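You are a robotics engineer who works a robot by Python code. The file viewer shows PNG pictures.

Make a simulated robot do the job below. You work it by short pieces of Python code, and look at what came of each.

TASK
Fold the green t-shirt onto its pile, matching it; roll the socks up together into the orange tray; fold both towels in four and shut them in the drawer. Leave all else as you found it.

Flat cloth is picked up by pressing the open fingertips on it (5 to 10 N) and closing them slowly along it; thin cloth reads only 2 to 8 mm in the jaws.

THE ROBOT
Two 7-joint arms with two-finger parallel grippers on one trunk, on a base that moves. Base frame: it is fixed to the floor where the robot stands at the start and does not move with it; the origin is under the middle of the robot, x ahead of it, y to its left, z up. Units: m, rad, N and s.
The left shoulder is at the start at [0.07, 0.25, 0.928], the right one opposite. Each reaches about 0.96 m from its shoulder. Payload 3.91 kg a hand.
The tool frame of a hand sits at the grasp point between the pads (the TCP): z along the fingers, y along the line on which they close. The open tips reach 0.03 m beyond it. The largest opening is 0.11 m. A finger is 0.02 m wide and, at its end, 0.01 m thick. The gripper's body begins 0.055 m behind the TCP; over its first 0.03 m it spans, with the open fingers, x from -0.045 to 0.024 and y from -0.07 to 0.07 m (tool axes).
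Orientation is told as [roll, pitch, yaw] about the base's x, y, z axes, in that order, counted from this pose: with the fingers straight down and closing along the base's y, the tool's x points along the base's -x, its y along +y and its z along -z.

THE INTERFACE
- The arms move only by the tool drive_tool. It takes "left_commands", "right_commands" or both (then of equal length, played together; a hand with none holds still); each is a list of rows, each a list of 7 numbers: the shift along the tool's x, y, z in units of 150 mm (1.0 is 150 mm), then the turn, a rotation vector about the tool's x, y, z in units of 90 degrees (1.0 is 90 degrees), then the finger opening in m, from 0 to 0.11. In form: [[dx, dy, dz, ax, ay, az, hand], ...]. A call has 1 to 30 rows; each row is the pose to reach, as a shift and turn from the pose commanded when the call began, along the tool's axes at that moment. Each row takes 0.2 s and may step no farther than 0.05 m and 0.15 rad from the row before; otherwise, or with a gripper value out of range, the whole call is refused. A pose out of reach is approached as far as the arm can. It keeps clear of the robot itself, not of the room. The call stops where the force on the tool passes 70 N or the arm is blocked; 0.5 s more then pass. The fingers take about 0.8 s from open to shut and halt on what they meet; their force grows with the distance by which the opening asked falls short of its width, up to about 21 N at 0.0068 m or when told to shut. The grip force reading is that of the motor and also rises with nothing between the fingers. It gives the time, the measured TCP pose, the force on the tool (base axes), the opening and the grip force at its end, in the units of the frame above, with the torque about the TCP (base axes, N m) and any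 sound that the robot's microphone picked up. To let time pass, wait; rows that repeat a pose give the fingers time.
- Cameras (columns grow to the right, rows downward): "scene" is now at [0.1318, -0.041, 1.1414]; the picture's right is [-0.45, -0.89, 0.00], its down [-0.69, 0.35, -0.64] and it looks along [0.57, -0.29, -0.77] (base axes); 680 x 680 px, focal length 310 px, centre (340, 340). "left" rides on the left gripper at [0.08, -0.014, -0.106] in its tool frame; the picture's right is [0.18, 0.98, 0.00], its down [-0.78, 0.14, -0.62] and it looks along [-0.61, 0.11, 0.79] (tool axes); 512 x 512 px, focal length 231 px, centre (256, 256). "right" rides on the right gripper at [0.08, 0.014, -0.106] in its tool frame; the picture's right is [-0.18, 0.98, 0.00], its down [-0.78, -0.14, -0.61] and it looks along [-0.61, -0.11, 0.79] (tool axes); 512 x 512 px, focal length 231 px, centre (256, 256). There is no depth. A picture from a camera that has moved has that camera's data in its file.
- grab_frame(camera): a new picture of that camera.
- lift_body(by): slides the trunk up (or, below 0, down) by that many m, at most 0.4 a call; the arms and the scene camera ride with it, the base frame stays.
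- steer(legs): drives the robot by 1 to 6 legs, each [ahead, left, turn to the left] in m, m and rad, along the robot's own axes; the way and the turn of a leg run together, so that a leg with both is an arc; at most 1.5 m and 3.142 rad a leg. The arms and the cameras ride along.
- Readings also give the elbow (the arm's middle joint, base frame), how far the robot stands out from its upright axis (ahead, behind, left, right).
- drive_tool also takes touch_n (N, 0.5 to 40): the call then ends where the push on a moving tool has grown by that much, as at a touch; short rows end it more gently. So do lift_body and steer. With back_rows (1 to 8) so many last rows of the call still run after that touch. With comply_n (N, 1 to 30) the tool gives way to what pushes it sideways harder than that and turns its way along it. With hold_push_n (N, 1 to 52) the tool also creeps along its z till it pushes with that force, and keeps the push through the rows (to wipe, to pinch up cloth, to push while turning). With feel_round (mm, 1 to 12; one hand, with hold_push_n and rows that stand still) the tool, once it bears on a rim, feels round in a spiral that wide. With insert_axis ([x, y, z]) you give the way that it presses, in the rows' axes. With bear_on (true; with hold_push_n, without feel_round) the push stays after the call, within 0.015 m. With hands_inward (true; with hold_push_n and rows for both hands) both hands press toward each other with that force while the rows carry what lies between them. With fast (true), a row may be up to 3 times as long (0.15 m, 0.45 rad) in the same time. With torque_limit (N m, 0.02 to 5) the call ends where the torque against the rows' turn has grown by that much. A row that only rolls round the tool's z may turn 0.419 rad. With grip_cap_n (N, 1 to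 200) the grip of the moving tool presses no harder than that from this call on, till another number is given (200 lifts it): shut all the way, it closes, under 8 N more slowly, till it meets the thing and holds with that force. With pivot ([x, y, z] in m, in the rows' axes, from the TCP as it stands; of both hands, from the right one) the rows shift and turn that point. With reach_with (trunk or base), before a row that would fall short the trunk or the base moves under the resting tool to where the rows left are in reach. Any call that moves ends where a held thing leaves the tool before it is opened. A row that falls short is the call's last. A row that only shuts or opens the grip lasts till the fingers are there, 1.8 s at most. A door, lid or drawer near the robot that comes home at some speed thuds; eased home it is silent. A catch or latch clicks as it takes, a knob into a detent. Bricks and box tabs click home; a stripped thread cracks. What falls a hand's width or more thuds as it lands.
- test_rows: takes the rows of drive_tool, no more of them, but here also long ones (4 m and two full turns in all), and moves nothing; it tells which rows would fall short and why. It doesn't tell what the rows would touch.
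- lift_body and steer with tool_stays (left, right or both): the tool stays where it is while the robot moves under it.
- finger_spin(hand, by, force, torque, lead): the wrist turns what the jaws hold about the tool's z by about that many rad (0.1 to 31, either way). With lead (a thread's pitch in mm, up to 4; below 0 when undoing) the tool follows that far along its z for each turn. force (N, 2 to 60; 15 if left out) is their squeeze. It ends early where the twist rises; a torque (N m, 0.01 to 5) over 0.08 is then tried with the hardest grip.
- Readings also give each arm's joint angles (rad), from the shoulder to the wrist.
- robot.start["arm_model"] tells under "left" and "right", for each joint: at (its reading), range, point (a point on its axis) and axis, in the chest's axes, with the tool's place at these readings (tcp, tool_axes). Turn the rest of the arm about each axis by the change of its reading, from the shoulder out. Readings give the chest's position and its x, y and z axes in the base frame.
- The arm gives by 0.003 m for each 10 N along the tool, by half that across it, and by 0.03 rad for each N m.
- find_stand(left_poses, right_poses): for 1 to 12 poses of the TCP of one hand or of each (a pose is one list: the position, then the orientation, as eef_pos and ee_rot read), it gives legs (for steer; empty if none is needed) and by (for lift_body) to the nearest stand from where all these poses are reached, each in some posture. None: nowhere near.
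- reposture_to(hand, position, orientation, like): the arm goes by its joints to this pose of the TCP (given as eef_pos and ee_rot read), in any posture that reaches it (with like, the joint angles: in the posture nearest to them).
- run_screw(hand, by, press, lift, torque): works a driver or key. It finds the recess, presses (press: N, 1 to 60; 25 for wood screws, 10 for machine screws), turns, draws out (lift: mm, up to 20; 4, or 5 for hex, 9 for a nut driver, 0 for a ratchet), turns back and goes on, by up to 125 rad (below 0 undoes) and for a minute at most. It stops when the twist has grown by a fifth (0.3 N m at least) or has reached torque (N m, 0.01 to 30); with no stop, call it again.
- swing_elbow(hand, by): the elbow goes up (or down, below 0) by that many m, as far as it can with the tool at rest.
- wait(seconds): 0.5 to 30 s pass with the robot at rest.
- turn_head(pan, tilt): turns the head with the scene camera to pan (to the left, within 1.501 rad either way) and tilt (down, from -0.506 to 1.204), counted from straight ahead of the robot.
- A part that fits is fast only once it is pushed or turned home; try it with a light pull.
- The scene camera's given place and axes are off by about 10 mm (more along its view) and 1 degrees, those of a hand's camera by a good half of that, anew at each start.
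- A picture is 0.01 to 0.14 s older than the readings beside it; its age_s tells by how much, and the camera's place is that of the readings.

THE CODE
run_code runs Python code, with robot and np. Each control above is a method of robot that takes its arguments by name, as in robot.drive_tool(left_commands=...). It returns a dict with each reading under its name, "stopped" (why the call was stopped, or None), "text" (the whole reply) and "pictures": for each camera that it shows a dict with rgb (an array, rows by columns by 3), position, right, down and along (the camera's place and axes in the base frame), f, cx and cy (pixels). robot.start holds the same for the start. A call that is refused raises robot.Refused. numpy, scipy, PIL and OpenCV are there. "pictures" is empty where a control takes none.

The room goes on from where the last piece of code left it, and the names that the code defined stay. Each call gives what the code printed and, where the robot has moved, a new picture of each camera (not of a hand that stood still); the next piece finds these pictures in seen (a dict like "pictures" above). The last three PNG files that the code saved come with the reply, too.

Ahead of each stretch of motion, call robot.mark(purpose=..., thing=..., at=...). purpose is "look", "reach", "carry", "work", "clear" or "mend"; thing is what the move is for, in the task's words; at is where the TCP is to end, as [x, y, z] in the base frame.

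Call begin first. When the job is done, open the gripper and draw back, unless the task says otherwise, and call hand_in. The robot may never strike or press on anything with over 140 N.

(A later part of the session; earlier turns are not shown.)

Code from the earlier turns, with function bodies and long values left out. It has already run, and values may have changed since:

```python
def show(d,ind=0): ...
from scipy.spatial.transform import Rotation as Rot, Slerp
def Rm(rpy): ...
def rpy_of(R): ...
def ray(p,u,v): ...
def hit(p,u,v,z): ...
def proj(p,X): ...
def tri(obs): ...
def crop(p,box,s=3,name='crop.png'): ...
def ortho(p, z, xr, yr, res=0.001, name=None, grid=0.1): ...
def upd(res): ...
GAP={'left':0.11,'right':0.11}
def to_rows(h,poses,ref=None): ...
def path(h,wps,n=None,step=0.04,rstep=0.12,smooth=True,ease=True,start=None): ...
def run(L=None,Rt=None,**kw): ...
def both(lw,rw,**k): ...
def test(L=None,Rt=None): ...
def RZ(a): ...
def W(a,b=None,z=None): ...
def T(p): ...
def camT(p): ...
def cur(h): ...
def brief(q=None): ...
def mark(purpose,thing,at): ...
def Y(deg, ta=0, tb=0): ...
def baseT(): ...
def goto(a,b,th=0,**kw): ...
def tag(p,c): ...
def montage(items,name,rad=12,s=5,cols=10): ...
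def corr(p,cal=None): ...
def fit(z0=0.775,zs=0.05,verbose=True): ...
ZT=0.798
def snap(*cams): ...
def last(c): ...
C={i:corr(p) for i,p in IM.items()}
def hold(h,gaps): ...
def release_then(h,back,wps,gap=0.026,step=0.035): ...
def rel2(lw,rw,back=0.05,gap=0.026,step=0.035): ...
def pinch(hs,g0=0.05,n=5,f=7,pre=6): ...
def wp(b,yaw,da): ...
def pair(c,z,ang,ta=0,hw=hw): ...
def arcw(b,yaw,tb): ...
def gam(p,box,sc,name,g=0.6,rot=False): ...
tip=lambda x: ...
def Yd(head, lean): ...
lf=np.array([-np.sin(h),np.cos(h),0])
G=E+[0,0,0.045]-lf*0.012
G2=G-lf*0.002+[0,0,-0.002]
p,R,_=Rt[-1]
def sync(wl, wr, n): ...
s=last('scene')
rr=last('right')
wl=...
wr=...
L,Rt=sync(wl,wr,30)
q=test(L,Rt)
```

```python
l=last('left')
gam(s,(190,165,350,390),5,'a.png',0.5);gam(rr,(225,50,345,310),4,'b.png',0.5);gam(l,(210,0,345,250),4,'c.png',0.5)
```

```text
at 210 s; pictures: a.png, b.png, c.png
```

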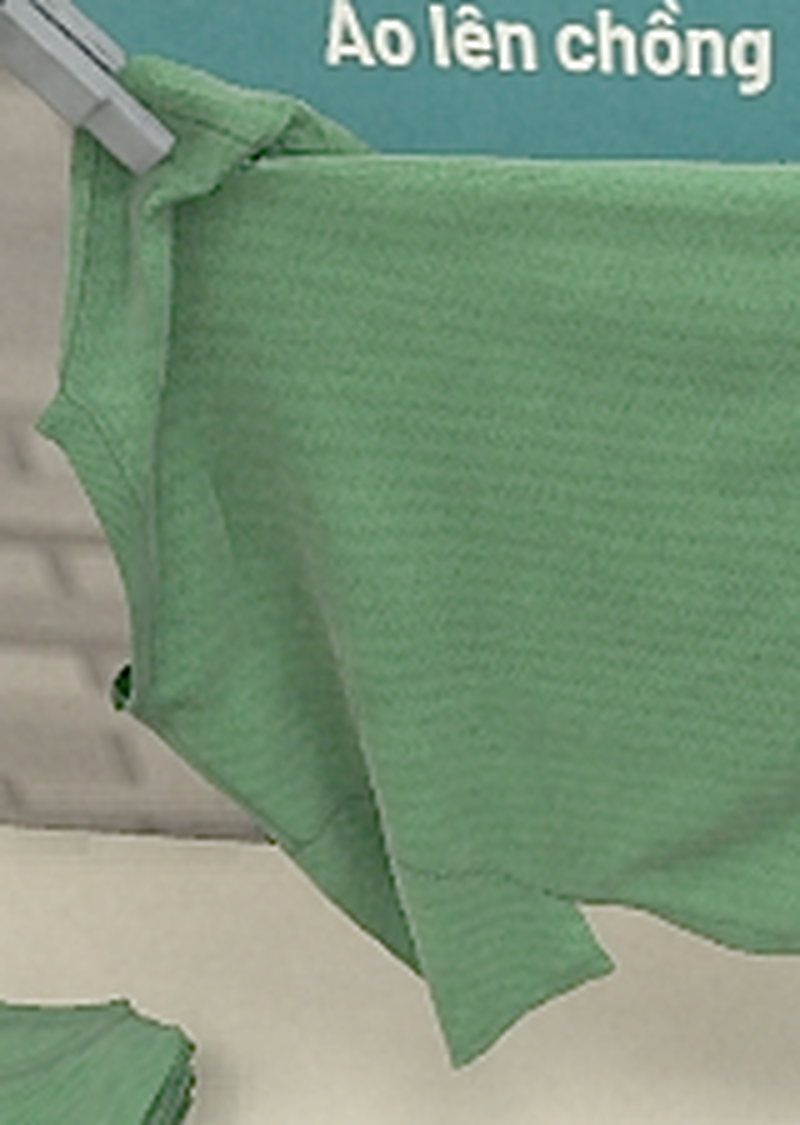

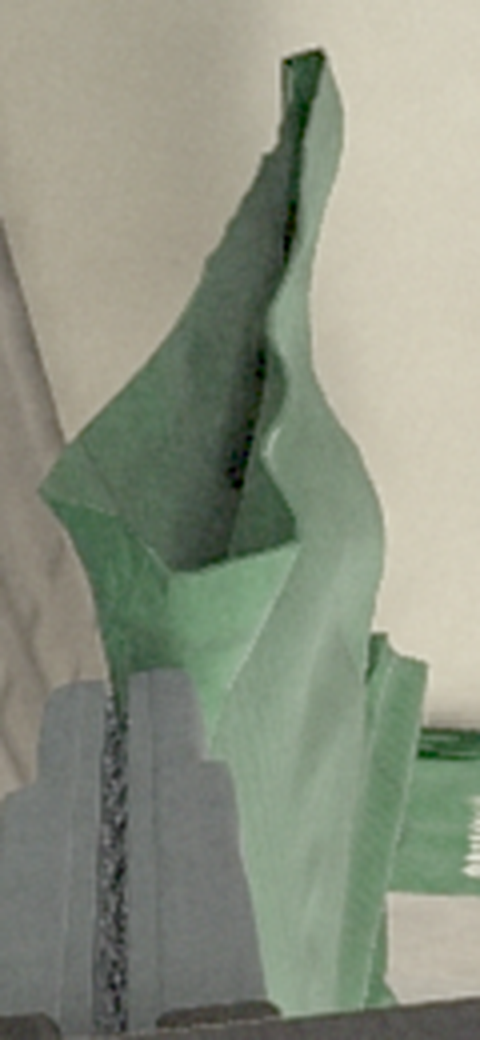

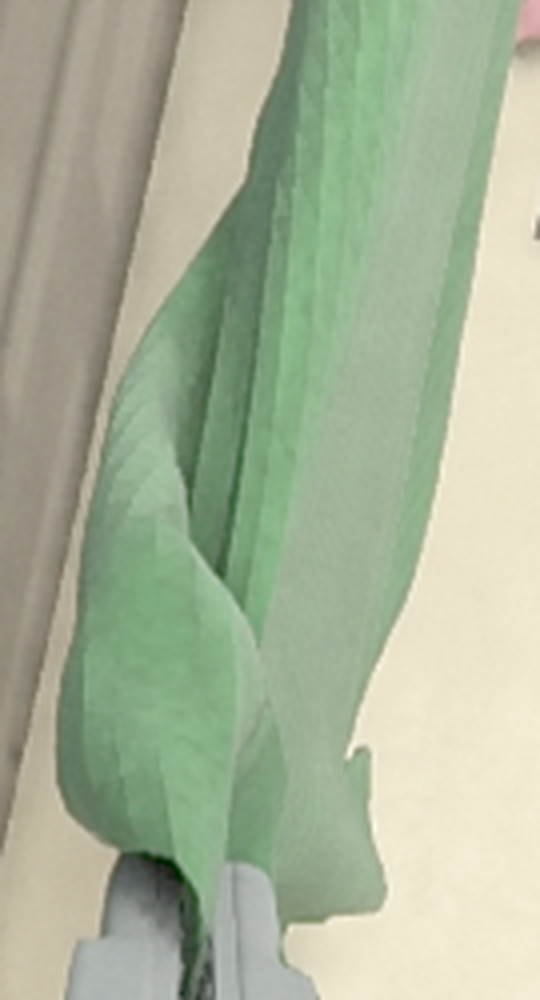

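```python
run(L,Rt);brief()
```

```text
t 219.1 stopped None baseT [0.148 0.298] -0.007 chestz 1.4264
  left [0.73   0.6246 1.1342] [0.283 0.52  1.644] F [ 0.2 -1.2 -0.4] gap 0.0032 gf 7.5 elb [0.46 0.86 1.45]
  right [0.7367 0.0476 1.1542] [ 0.263 -0.262  1.537] F [ 0.3  1.8 -0.3] gap 0.0022 gf 8.9 elb [ 0.51 -0.23  1.46]
  >> left joints allow a turn about the tool's z of: [4.887, -1.396]
  >> right joints allow a turn about the tool's z of: [4.189, -2.094]
at 219 s; pictures: scene, right, left
```

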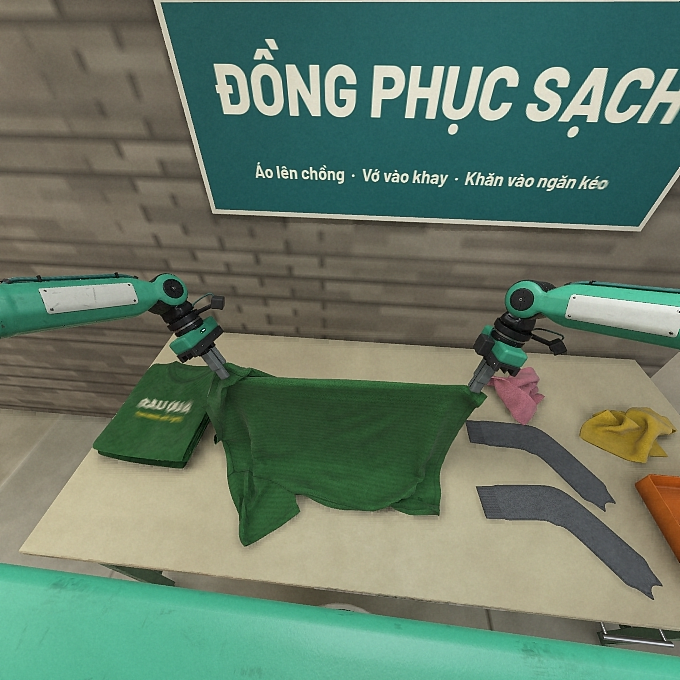

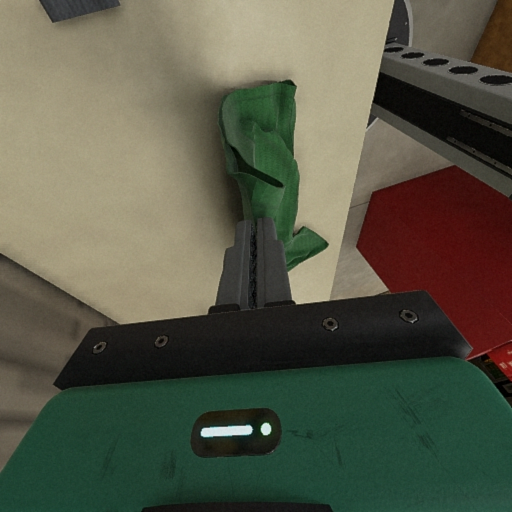

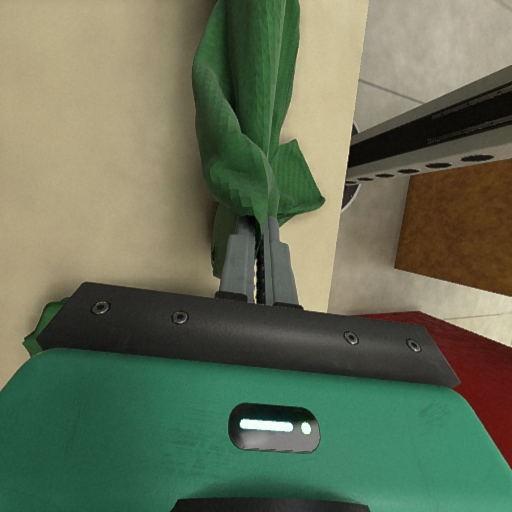

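```python
s=last('scene');gam(s,(195,355,505,560),4,'a.png',0.55)
ortho(s,ZT+0.005,(0.38,0.9),(-0.1,0.8),0.0008,'b.png',grid=0.05)
```

```text
at 219 s; pictures: a.png, b.png
```

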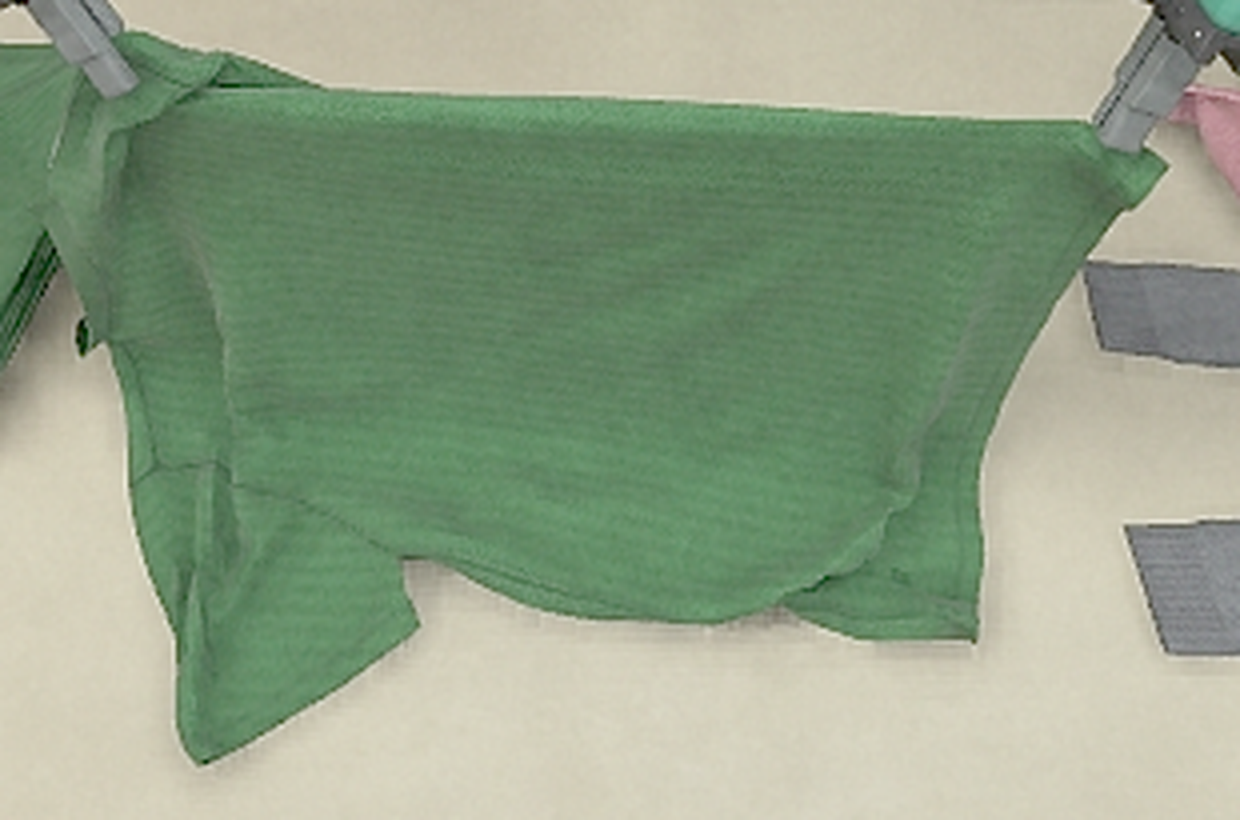

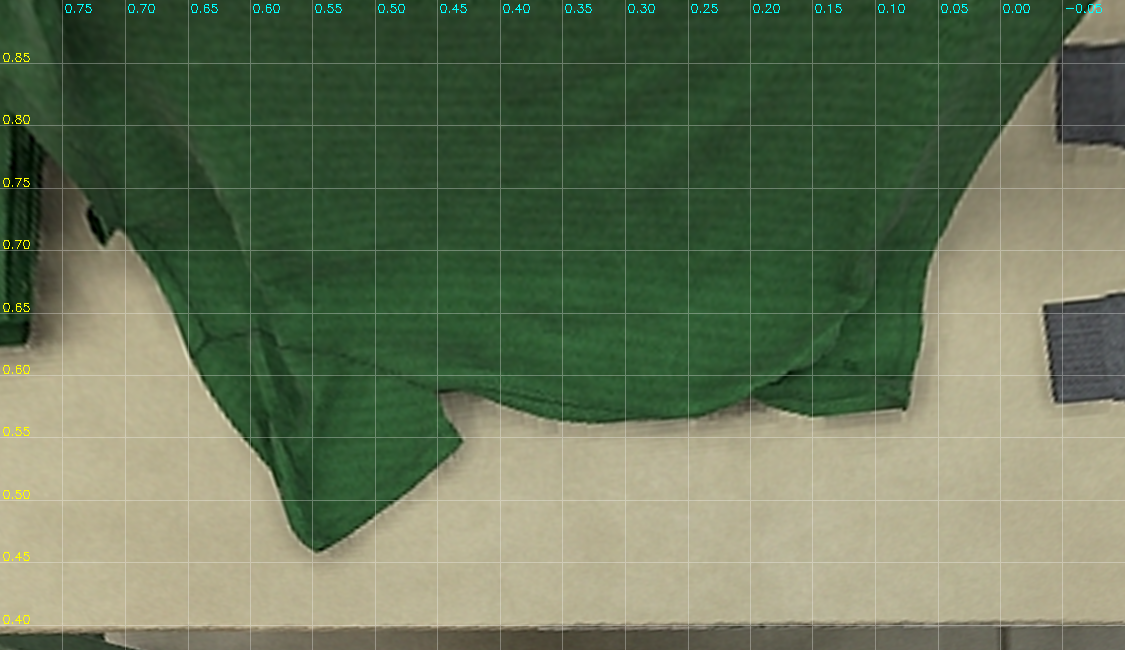

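```python
upd(robot.lift_body(by=-0.25,tool_stays='both'));brief()
goto(0.225,0.33,0,tool_stays='both');brief()
wl=[([0.97,0.625,0.905],Y(90,0,-30),0),([1.035,0.625,0.865],Y(90,5,-30),0)]
wr=[([0.985,0.045,0.915],Y(90,0,15),0),([1.055,0.045,0.865],Y(90,8,15),0)]
L,Rt=sync(wl,wr,18)
q=test(L,Rt)
if 'every row' in q['text']:
    run(L,Rt);brief()
    s=snap('scene');ortho(s,ZT+0.005,(0.38,1.2),(-0.1,0.8),0.0008,'b.png',grid=0.05)
```

```text
t 224.4 stopped None baseT [0.148 0.298] -0.007 chestz 1.18
  left [0.7312 0.6241 1.1359] [0.286 0.517 1.647] F [ 0.5 -1.3 -0.3] gap 0.0032 gf 7.5 elb [0.43 0.87 1.29]
  right [0.7371 0.0476 1.1544] [ 0.263 -0.26   1.537] F [ 0.5  1.6 -0.6] gap 0.0022 gf 8.5 elb [ 0.48 -0.22  1.32]
t 227.2 stopped None baseT [0.226 0.328] 0.004 chestz 1.1772
  left [0.7291 0.6249 1.135 ] [0.288 0.518 1.649] F [ 0.4 -1.1 -0.2] gap 0.0032 gf 7.0 elb [0.46 0.93 1.28]
  right [0.7355 0.048  1.1534] [ 0.262 -0.26   1.535] F [ 0.1  1.6 -0.2] gap 0.0022 gf 8.3 elb [ 0.5  -0.25  1.3 ]
every row is in reach
t 232.4 stopped None baseT [0.226 0.328] 0.004 chestz 1.1778
  left [1.036  0.6246 0.865 ] [-0.091  0.525  1.546] F [ 0.4 -0.9  0.1] gap 0.0032 gf 7.9 elb [0.66 0.74 1.13]
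  right [1.0547 0.0458 0.8665] [-0.141 -0.262  1.591] F [-0.5  1.4  0.2] gap 0.0022 gf 8.2 elb [ 0.67 -0.07  1.14]
  >> left joints allow a turn about the tool's z of: [4.538, -1.571]
  >> right joints allow a turn about the tool's z of: [4.538, -1.571]
at 233 s; pictures: scene, right, left, b.png
```

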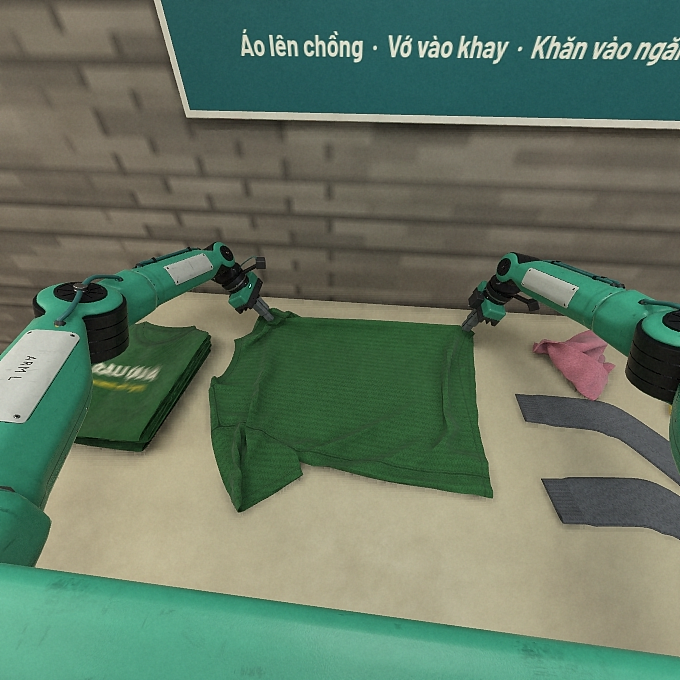

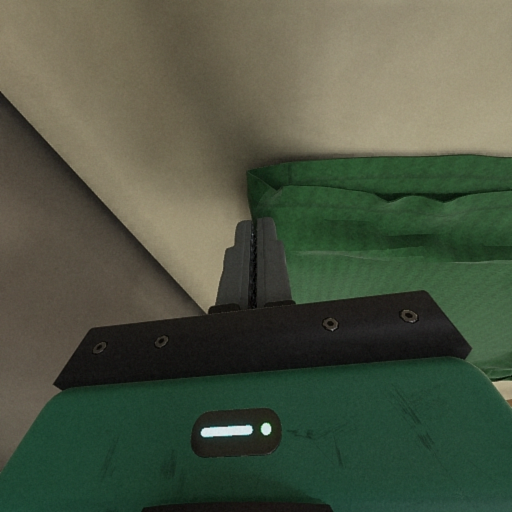

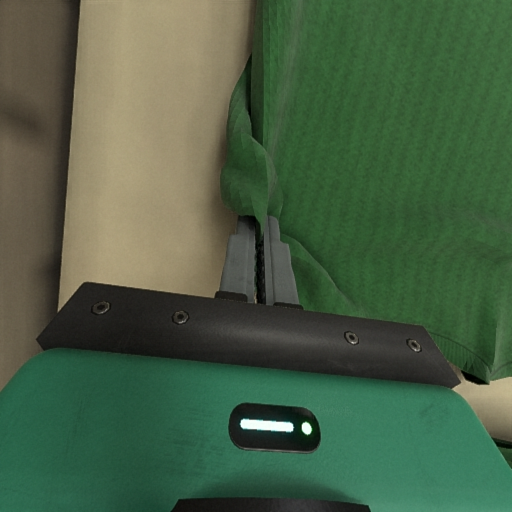

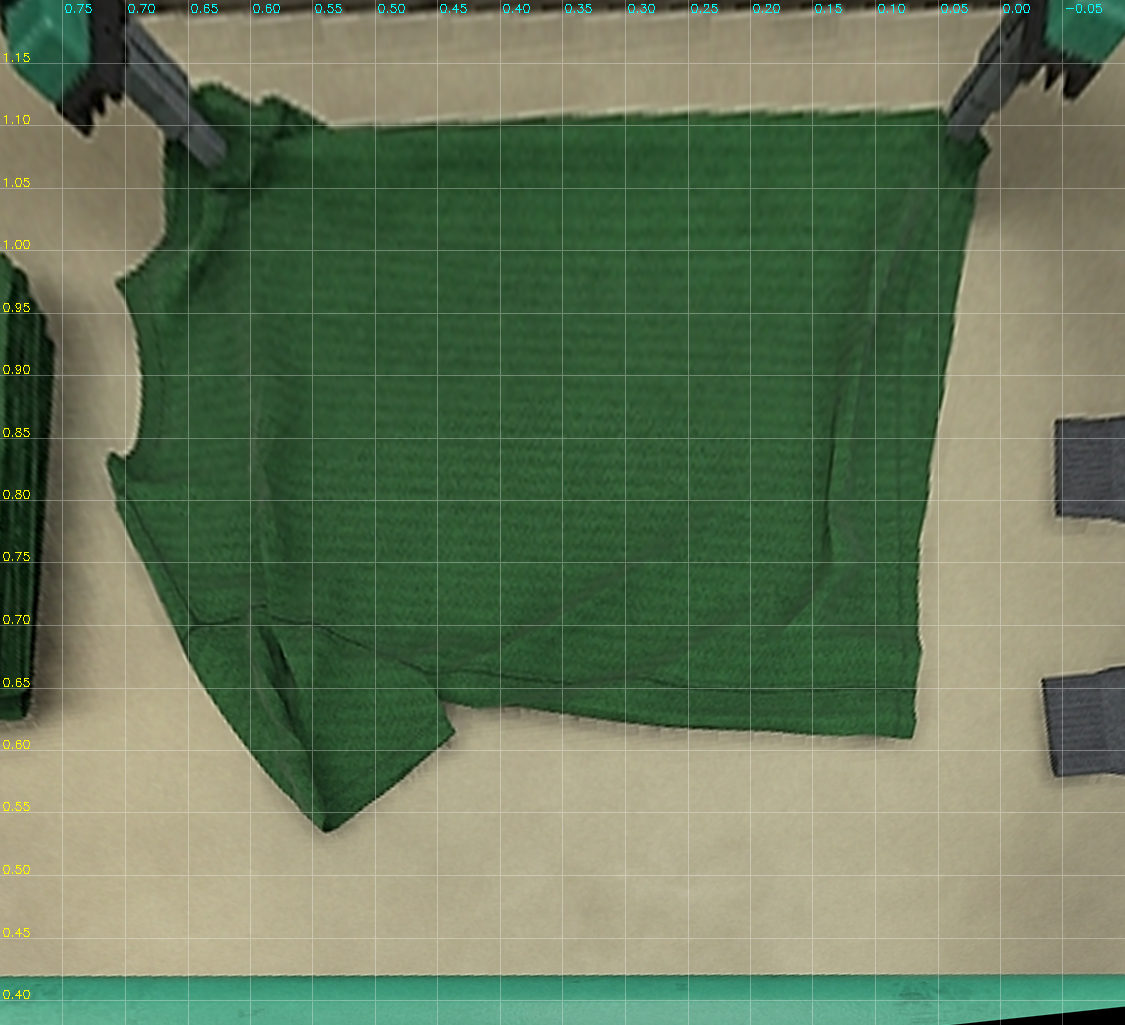

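```python
mark("mend","green t-shirt",[0.635,0.612,0.83])
pl,Rl,_=cur('left');pr,Rr,_=cur('right')
L=[(pl-[0,0,0.008],Rl,0.018),(pl-[0,0,0.012],Rl,0.035),(pl-[0,0,0.012]-Rl[:,2]*0.015,Rl,0.04),(pl-Rl[:,2]*0.035,Rl,0.04)]
Rt=[(pr-[0,0,0.008],Rr,0.018),(pr-[0,0,0.012],Rr,0.035),(pr-[0,0,0.012]-Rr[:,2]*0.015,Rr,0.04),(pr-Rr[:,2]*0.035,Rr,0.04)]
wl=[([1.0,0.65,0.93],Y(90,5,-25),0.04),([0.70,0.615,0.93],Y(90),0.04),([0.635,0.612,0.89],Y(90),0.04)]
wr=[([1.02,0.04,0.93],Y(90,5,12),0.04),([0.70,0.085,0.93],Y(90),0.04),([0.64,0.092,0.89],Y(90),0.04)]
n=len(path('left',wl,start=L[-1]))
L+=path('left',wl,start=L[-1],n=n);Rt+=path('right',wr,start=Rt[-1],n=n)
q=test(L,Rt)
if 'every row' in q['text']:
    run(L,Rt);brief()
    upd(robot.lift_body(by=0.25,tool_stays='both'));brief()
    s,l,rr=snap('scene','left','right');ortho(s,ZT+0.005,(0.38,1.2),(-0.1,0.8),0.0008,'b.png',grid=0.05)
```

```text
every row is in reach
t 236.7 stopped None baseT [0.226 0.328] 0.004 chestz 1.1779
  left [0.6337 0.6118 0.8881] [-0.002 -0.     1.57 ] F [ 0.6 -0.   0.4] gap 0.0403 gf 0.0 elb [0.48 0.93 1.2 ]
  right [0.6399 0.0932 0.8882] [-0.002 -0.003  1.57 ] F [0.1 0.3 0.3] gap 0.0396 gf 0.0 elb [ 0.54 -0.24  1.22]
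  >> left joints allow a turn about the tool's z of: [5.76, -0.175]
  >> right joints allow a turn about the tool's z of: [3.142, -2.793]
t 241.1 stopped None baseT [0.226 0.328] 0.004 chestz 1.428
  left [0.6332 0.612  0.8881] [-0.002 -0.002  1.567] F [ 0.7  0.2 -0.1] gap 0.0403 gf 0.1 elb [0.55 0.87 1.33]
  right [0.6399 0.0928 0.8875] [-0.     0.003  1.569] F [0.  0.6 0.7] gap 0.0396 gf 0.0 elb [ 0.59 -0.18  1.33]
at 241 s; pictures: scene, right, left, b.png
```

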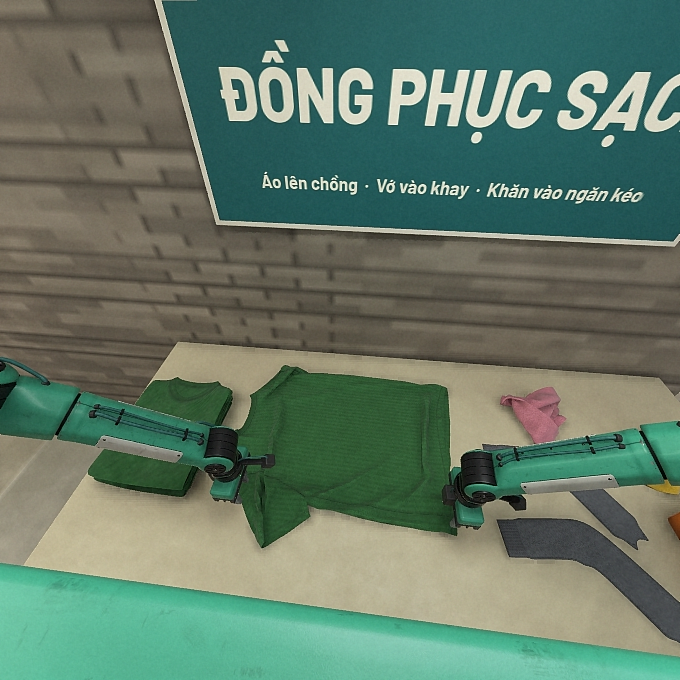

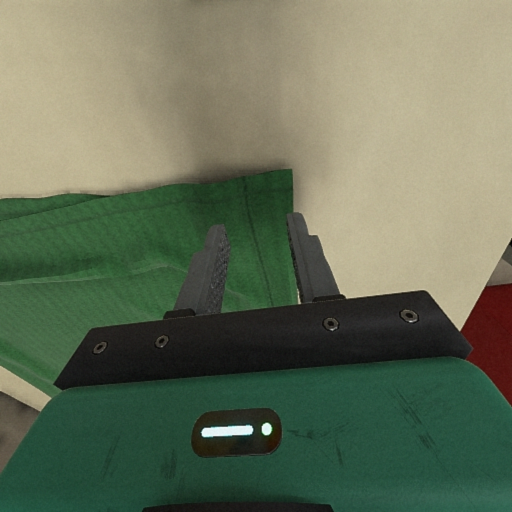

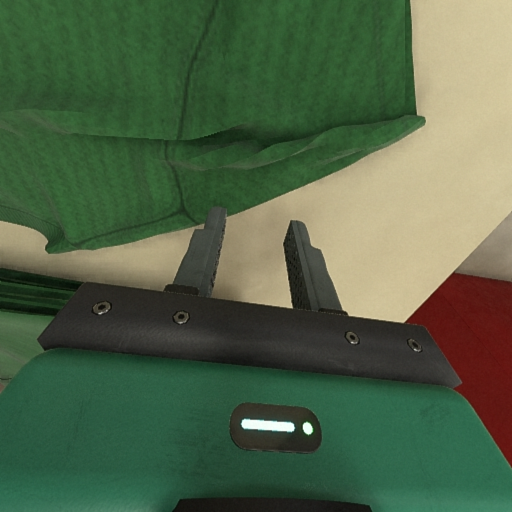

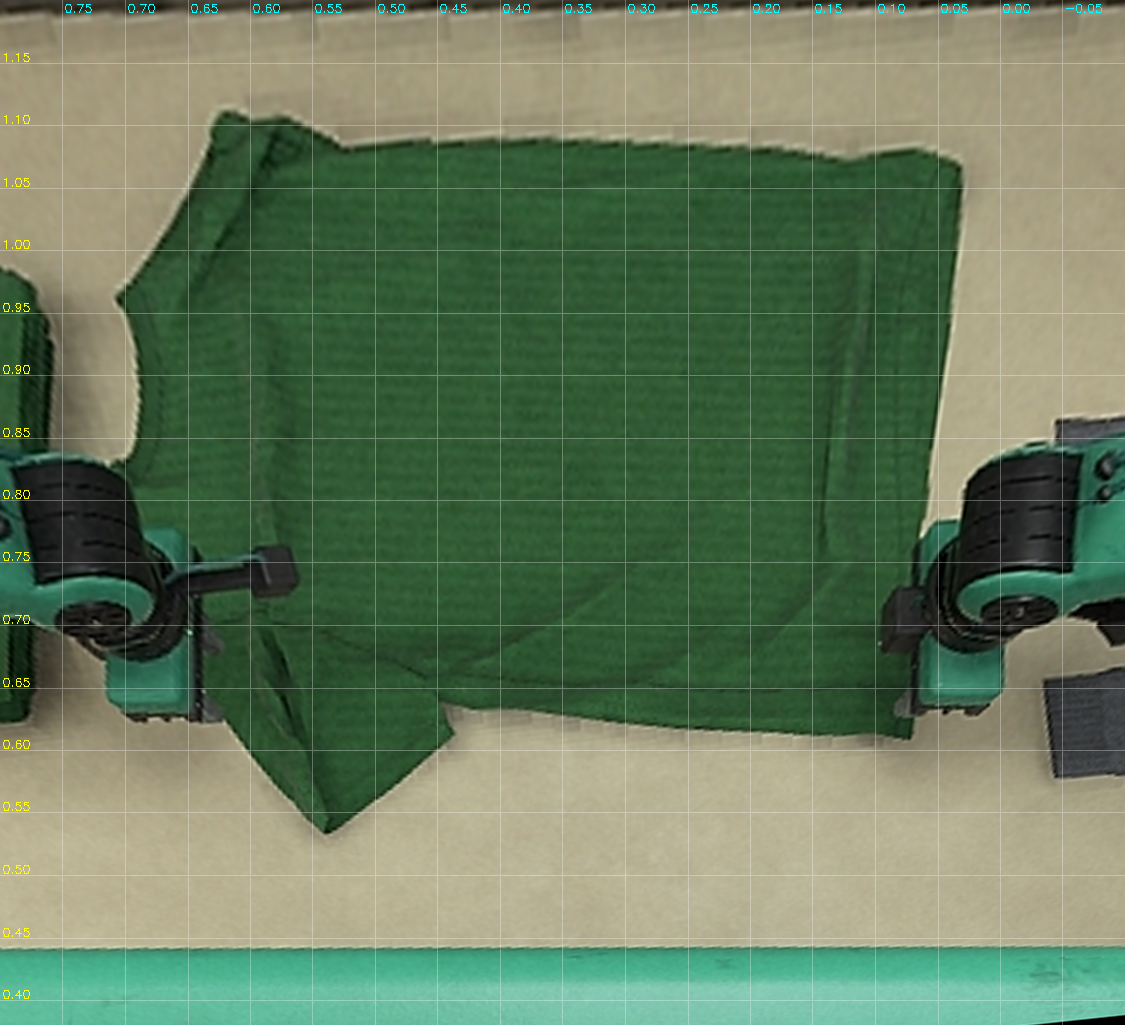

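```python
print([hit(l,*uv,ZT+.004).round(3) for uv in[(300,186),(250,208),(198,222),(250,160),(425,121)]],[hit(rr,*uv,ZT+.004).round(3) for uv in[(292,169),(245,177)]])
L,Rt=both([([0.643,0.608,0.835],Y(90),0.04)],[([0.642,0.093,0.839],Y(90),0.04)],step=0.018)
run(L,Rt); pinch(('left','right'),g0=0.04,n=4); brief()
mark("work","green t-shirt",[1.1,0.62,1.5])
wl=[([0.645,0.612,0.87],Y(90),0),([0.72,0.622,0.98],Y(90),0)]
wr=[([0.644,0.088,0.87],Y(90),0),([0.73,0.068,0.96],Y(90),0)]
L,Rt=both(wl,wr,step=0.022);run(L,Rt);brief()
```

```text
[array([0.594, 0.602, 0.802]), array([0.633, 0.63 , 0.802]), array([0.68 , 0.653, 0.802]), array([0.64 , 0.588, 0.802]), array([0.519, 0.538, 0.802])] [array([0.609, 0.072, 0.802]), array([0.648, 0.071, 0.802])]
t 250.0 stopped None baseT [0.226 0.328] 0.004 chestz 1.4274
  left [0.6431 0.6076 0.8286] [-0.002  0.009  1.577] F [ 0.5 -1.1  7.2] gap 0.004 gf 4.7 elb [0.53 0.86 1.27]
  right [0.6427 0.0933 0.8323] [-0.005 -0.004  1.571] F [0.7 1.5 6.6] gap 0.0058 gf 3.1 elb [ 0.57 -0.17  1.28]
  >> left joints allow a turn about the tool's z of: [6.109, -0.349]
  >> right joints allow a turn about the tool's z of: [4.712, -3.142]
t 252.4 stopped None baseT [0.226 0.328] 0.004 chestz 1.4271
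  left [0.72   0.6205 0.9782] [ 0.002 -0.009  1.57 ] F [ 0.9 -0.6  0. ] gap 0.004 gf 4.1 elb [0.54 0.89 1.35]
  right [0.7302 0.0687 0.9567] [0.005 0.    1.57 ] F [-0.9  1.5  0. ] gap 0.0054 gf 2.5 elb [ 0.58 -0.2   1.36]
  >> left joints allow a turn about the tool's z of: [5.76, -0.349]
  >> right joints allow a turn about the tool's z of: [3.491, -2.618]
at 253 s; pictures: scene, right, left
```

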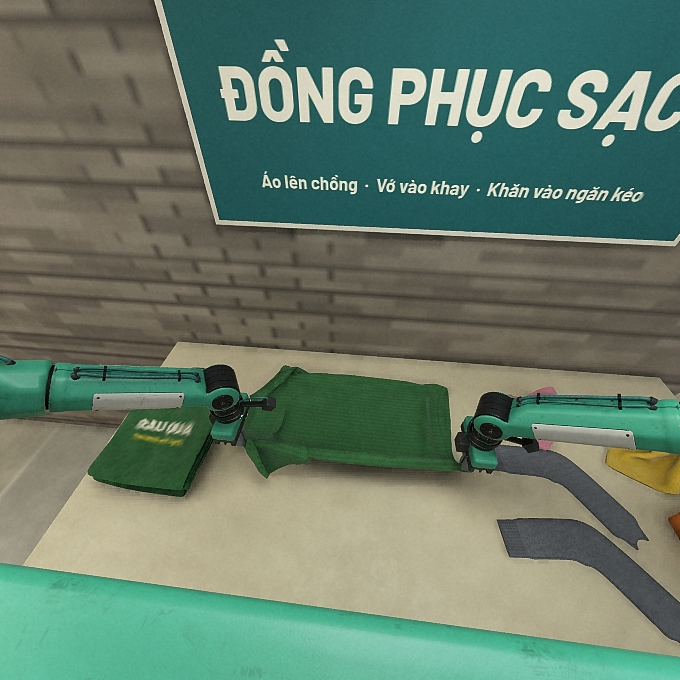

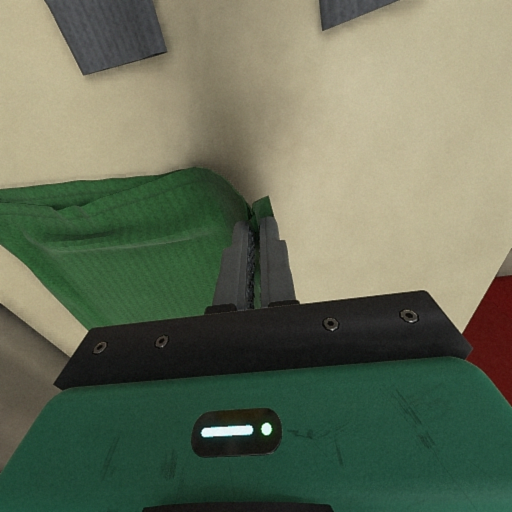

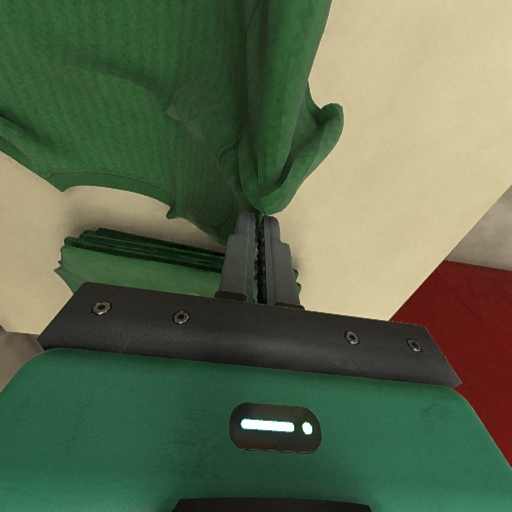

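```python
wl=[([0.92,0.62,1.25],Y(90,15),0),([1.07,0.62,1.52],Y(90,45),0)]
wr=[([0.92,0.062,1.20],Y(90,15),0),([1.07,0.06,1.465],Y(90,45),0)]
L,Rt=sync(wl,wr,22);q=test(L,Rt)
if 'every row' in q['text']:
    run(L,Rt);brief()
```

```text
every row is in reach
t 258.8 stopped None baseT [0.226 0.328] 0.004 chestz 1.4273
  left [1.068  0.6211 1.5209] [-0.789 -0.002  1.569] F [ 1.1 -1.  -1.3] gap 0.004 gf 4.4 elb [0.61 0.79 1.54]
  right [1.0675 0.0616 1.4655] [-0.787  0.007  1.57 ] F [-0.4  1.4  0.2] gap 0.004 gf 20.8 elb [ 0.62 -0.13  1.55]
  >> left joints allow a turn about the tool's z of: [5.061, -0.873]
  >> right joints allow a turn about the tool's z of: [4.014, -2.094]
at 259 s; pictures: scene, right, left
```

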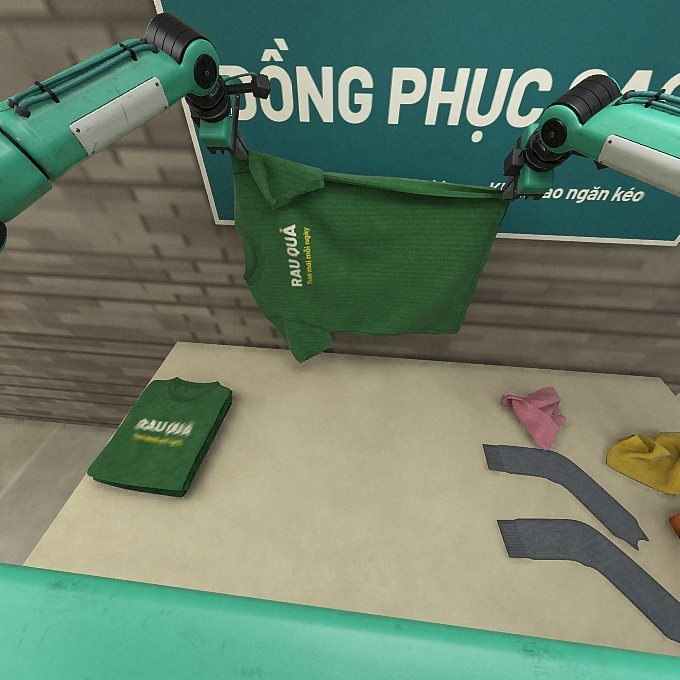

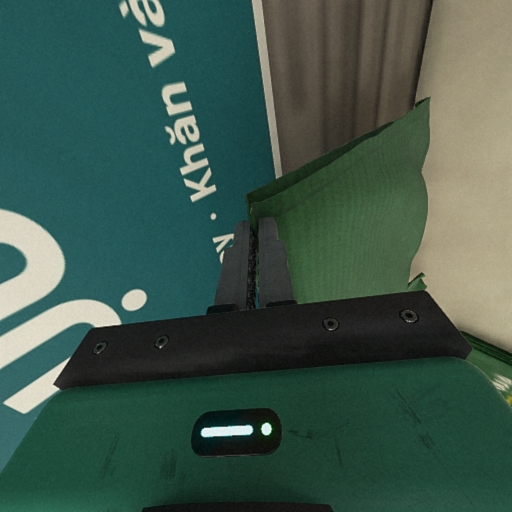

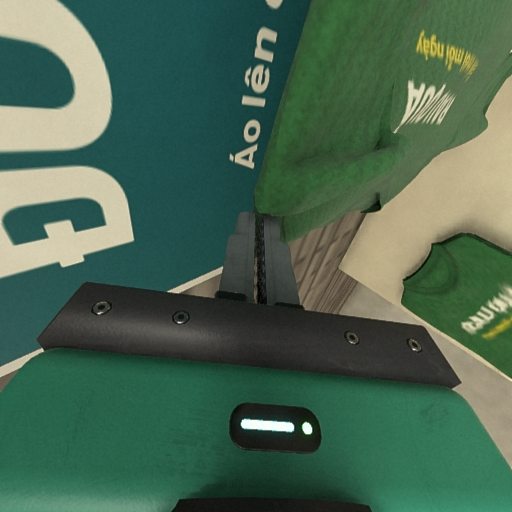

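```python
s,l,rr=snap('scene','left','right')
print(tri([(s,457,333),(rr,429,97)]),tri([(s,301,363),(l,487,122)]),tri([(s,333,344),(l,511,55)]),tri([(s,301,363),(rr,424,273)]))
gam(s,(225,140,375,375),4,'a.png',0.55);gam(l,(330,20,512,240),4,'b.png',0.55);gam(rr,(380,230,470,310),8,'c.png',0.55)
```

```text
(array([1.11406557, 0.0482202 , 1.02175339]), [array([-0.4, -0.3]), array([ 1. , -1.1])]) (array([1.04381852, 0.53454263, 0.89951381]), [array([ 1.1, -0.2]), array([-0.7,  2.1])]) (array([1.0697005 , 0.43740612, 0.97127643]), [array([-1.5,  0.4]), array([ 1.4, -4.1])]) (array([1.06732384, 0.54015357, 0.8597387 ]), [array([1.7, 2.3]), array([-3.1,  2. ])])
at 261 s; pictures: a.png, b.png, c.png
```

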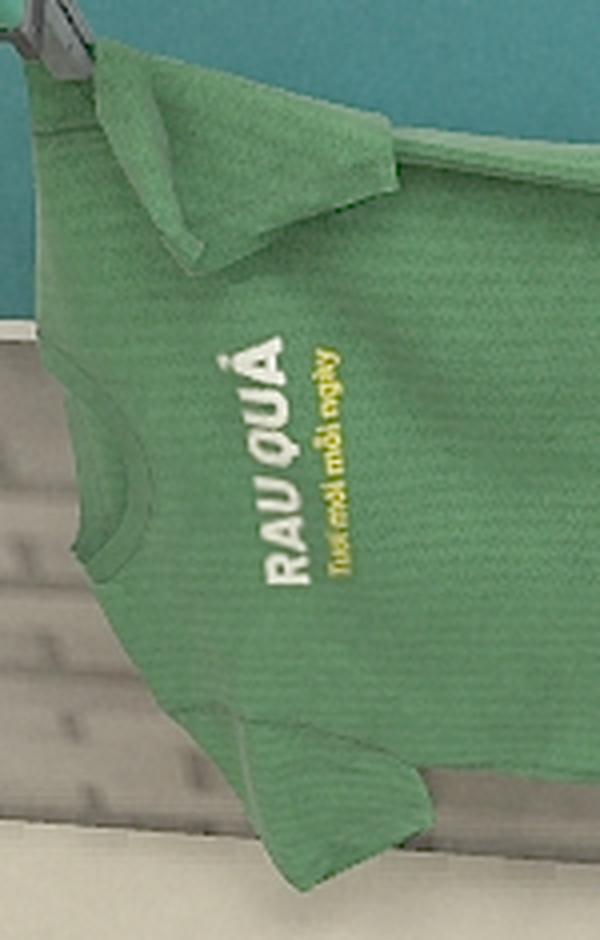

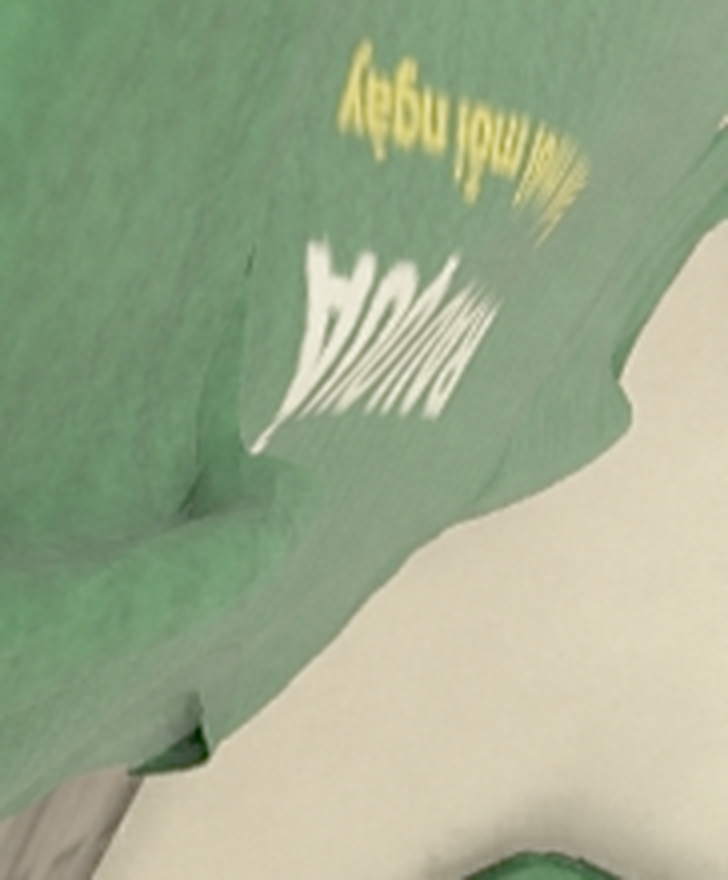

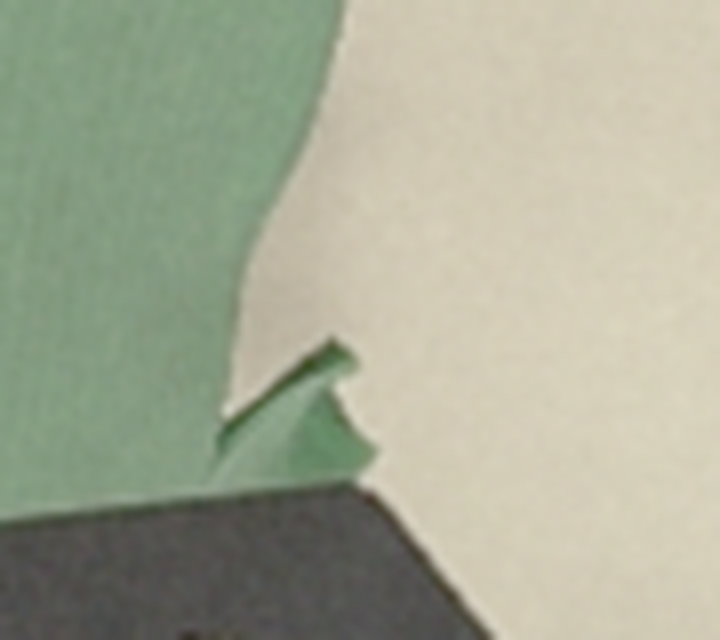

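```python
print('sign',tri([(C['S2'],201,129),(C['S3'],204,140),(s,217,224)]))
mark("work","green t-shirt",[0.69,0.62,0.845])
wl=[([1.11,0.62,1.465],Y(90,50),0),([1.095,0.62,1.43],Y(90,48),0),([1.02,0.62,1.375],Y(90,42),0),([0.53,0.62,0.925],Y(90,20),0)]
wr=[([1.11,0.06,1.41],Y(90,50),0),([1.095,0.06,1.375],Y(90,48),0),([1.02,0.06,1.32],Y(90,42),0),([0.555,0.06,0.895],Y(90,20),0)]
L,Rt=sync(wl,wr,30);q=test(L,Rt)
```

```text
sign (array([1.18651817, 0.77850796, 1.30050739]), [array([ 0.9, -0.3]), array([-0. ,  0.5]), array([-0.9, -0. ])])
every row is in reach
at 261 s; pictures: scene
```

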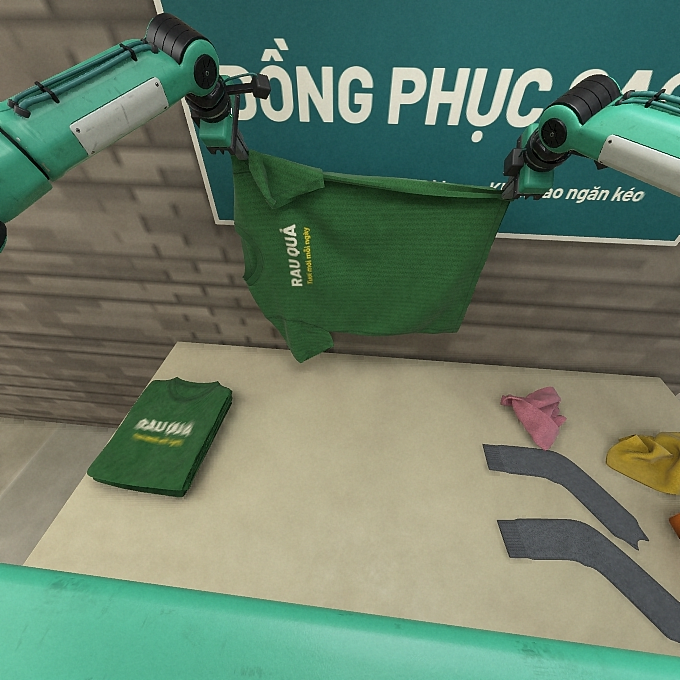

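```python
run(L,Rt);brief()
s,l,rr=snap('scene','left','right');ortho(s,ZT+0.005,(0.38,1.2),(-0.1,0.8),0.0008,'b.png',grid=0.05)
```

```text
t 267.1 stopped None baseT [0.226 0.328] 0.004 chestz 1.428
  left [0.5295 0.6173 0.9249] [-0.347  0.     1.57 ] F [ 0.8 -0.8 -0.2] gap 0.0036 gf 4.0 elb [0.34 0.93 1.25]
  right [0.5562 0.0614 0.8945] [-0.351 -0.003  1.574] F [-0.5  0.6  0. ] gap 0.0036 gf 21.0 elb [ 0.5  -0.24  1.29]
  >> left joints allow a turn about the tool's z of: [6.283, -1.571]
  >> right joints allow a turn about the tool's z of: [4.712, -3.491]
at 268 s; pictures: scene, right, left, b.png
```

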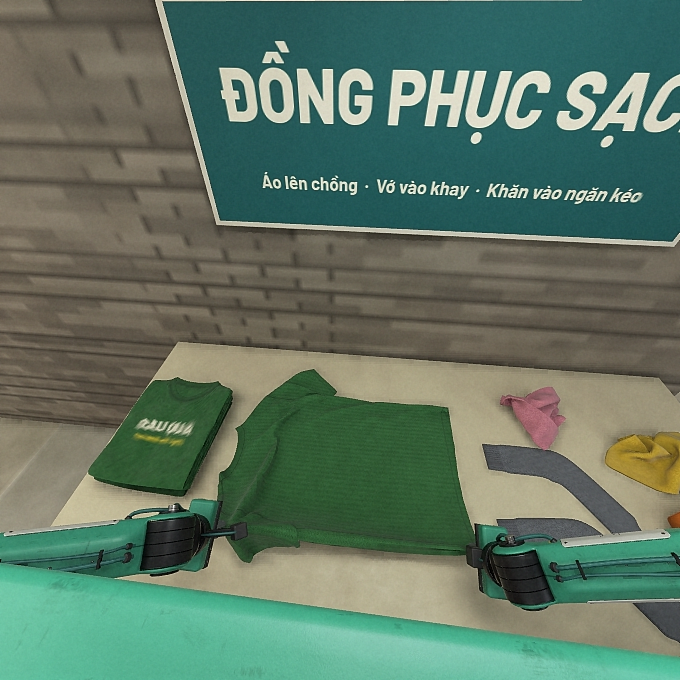

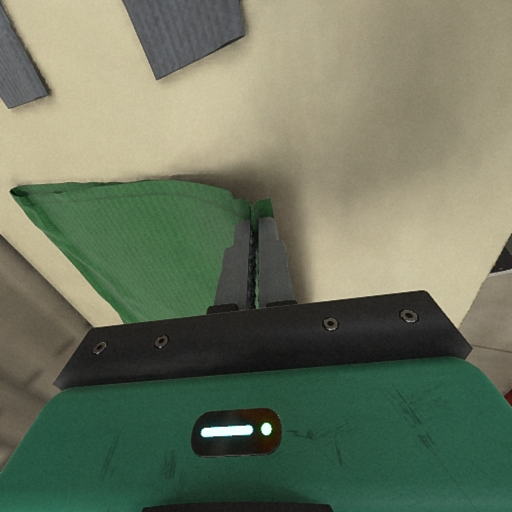

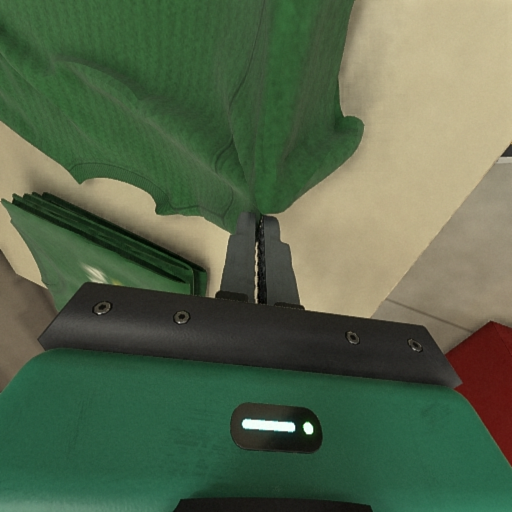

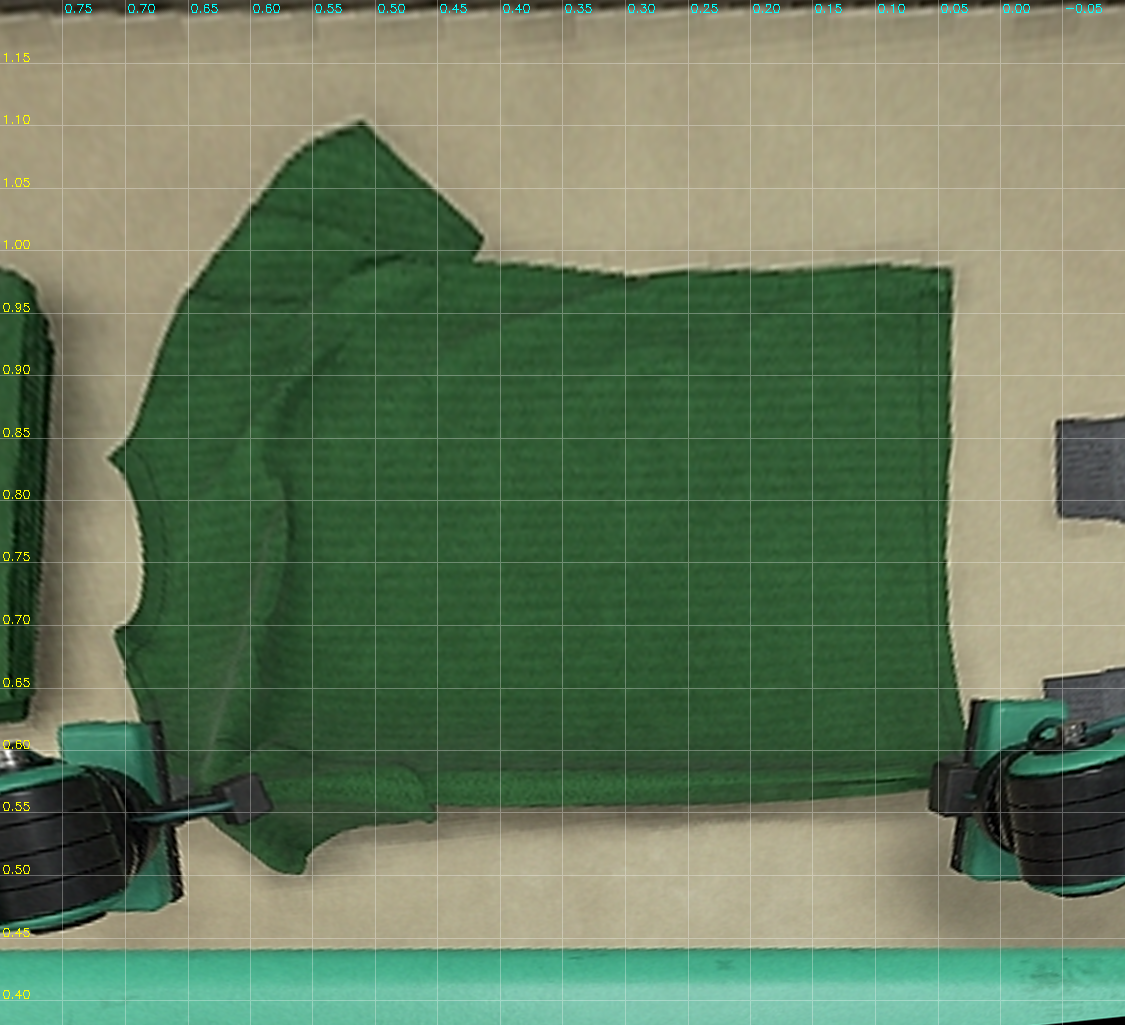

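```python
mark("work","green t-shirt",[0.738,0.622,0.848])
wl=[([0.565,0.62,0.945],Y(90,10),0),([0.63,0.621,0.946],Y(90,-5),0),([0.70,0.622,0.90],Y(90,-22),0),([0.738,0.622,0.848],Y(90,-32),0)]
wr=[([0.575,0.06,0.897],Y(90,10),0),([0.615,0.06,0.895],Y(90,-5),0),([0.652,0.06,0.872],Y(90,-22),0),([0.671,0.06,0.848],Y(90,-32),0)]
L,Rt=sync(wl,wr,15);q=test(L,Rt)
if 'every row' in q['text']:
    run(L,Rt);brief()
    s,l,rr=snap('scene','left','right');ortho(s,ZT+0.005,(0.38,1.2),(-0.1,0.8),0.0008,'b.png',grid=0.05)
```

```text
every row is in reach
t 271.9 stopped None baseT [0.226 0.328] 0.004 chestz 1.4278
  left [0.7386 0.6221 0.848 ] [5.570e-01 1.000e-03 1.573e+00] F [ 0.4 -0.6  0.2] gap 0.0032 gf 3.2 elb [0.54 0.77 1.18]
  right [0.6716 0.0591 0.8477] [ 0.559 -0.003  1.565] F [ 0.3  1.2 -0.1] gap 0.0036 gf 21.4 elb [ 0.6  -0.14  1.28]
  >> left joints allow a turn about the tool's z of: [5.061, -1.047]
  >> right joints allow a turn about the tool's z of: [4.014, -2.094]
at 272 s; pictures: scene, right, left, b.png
```

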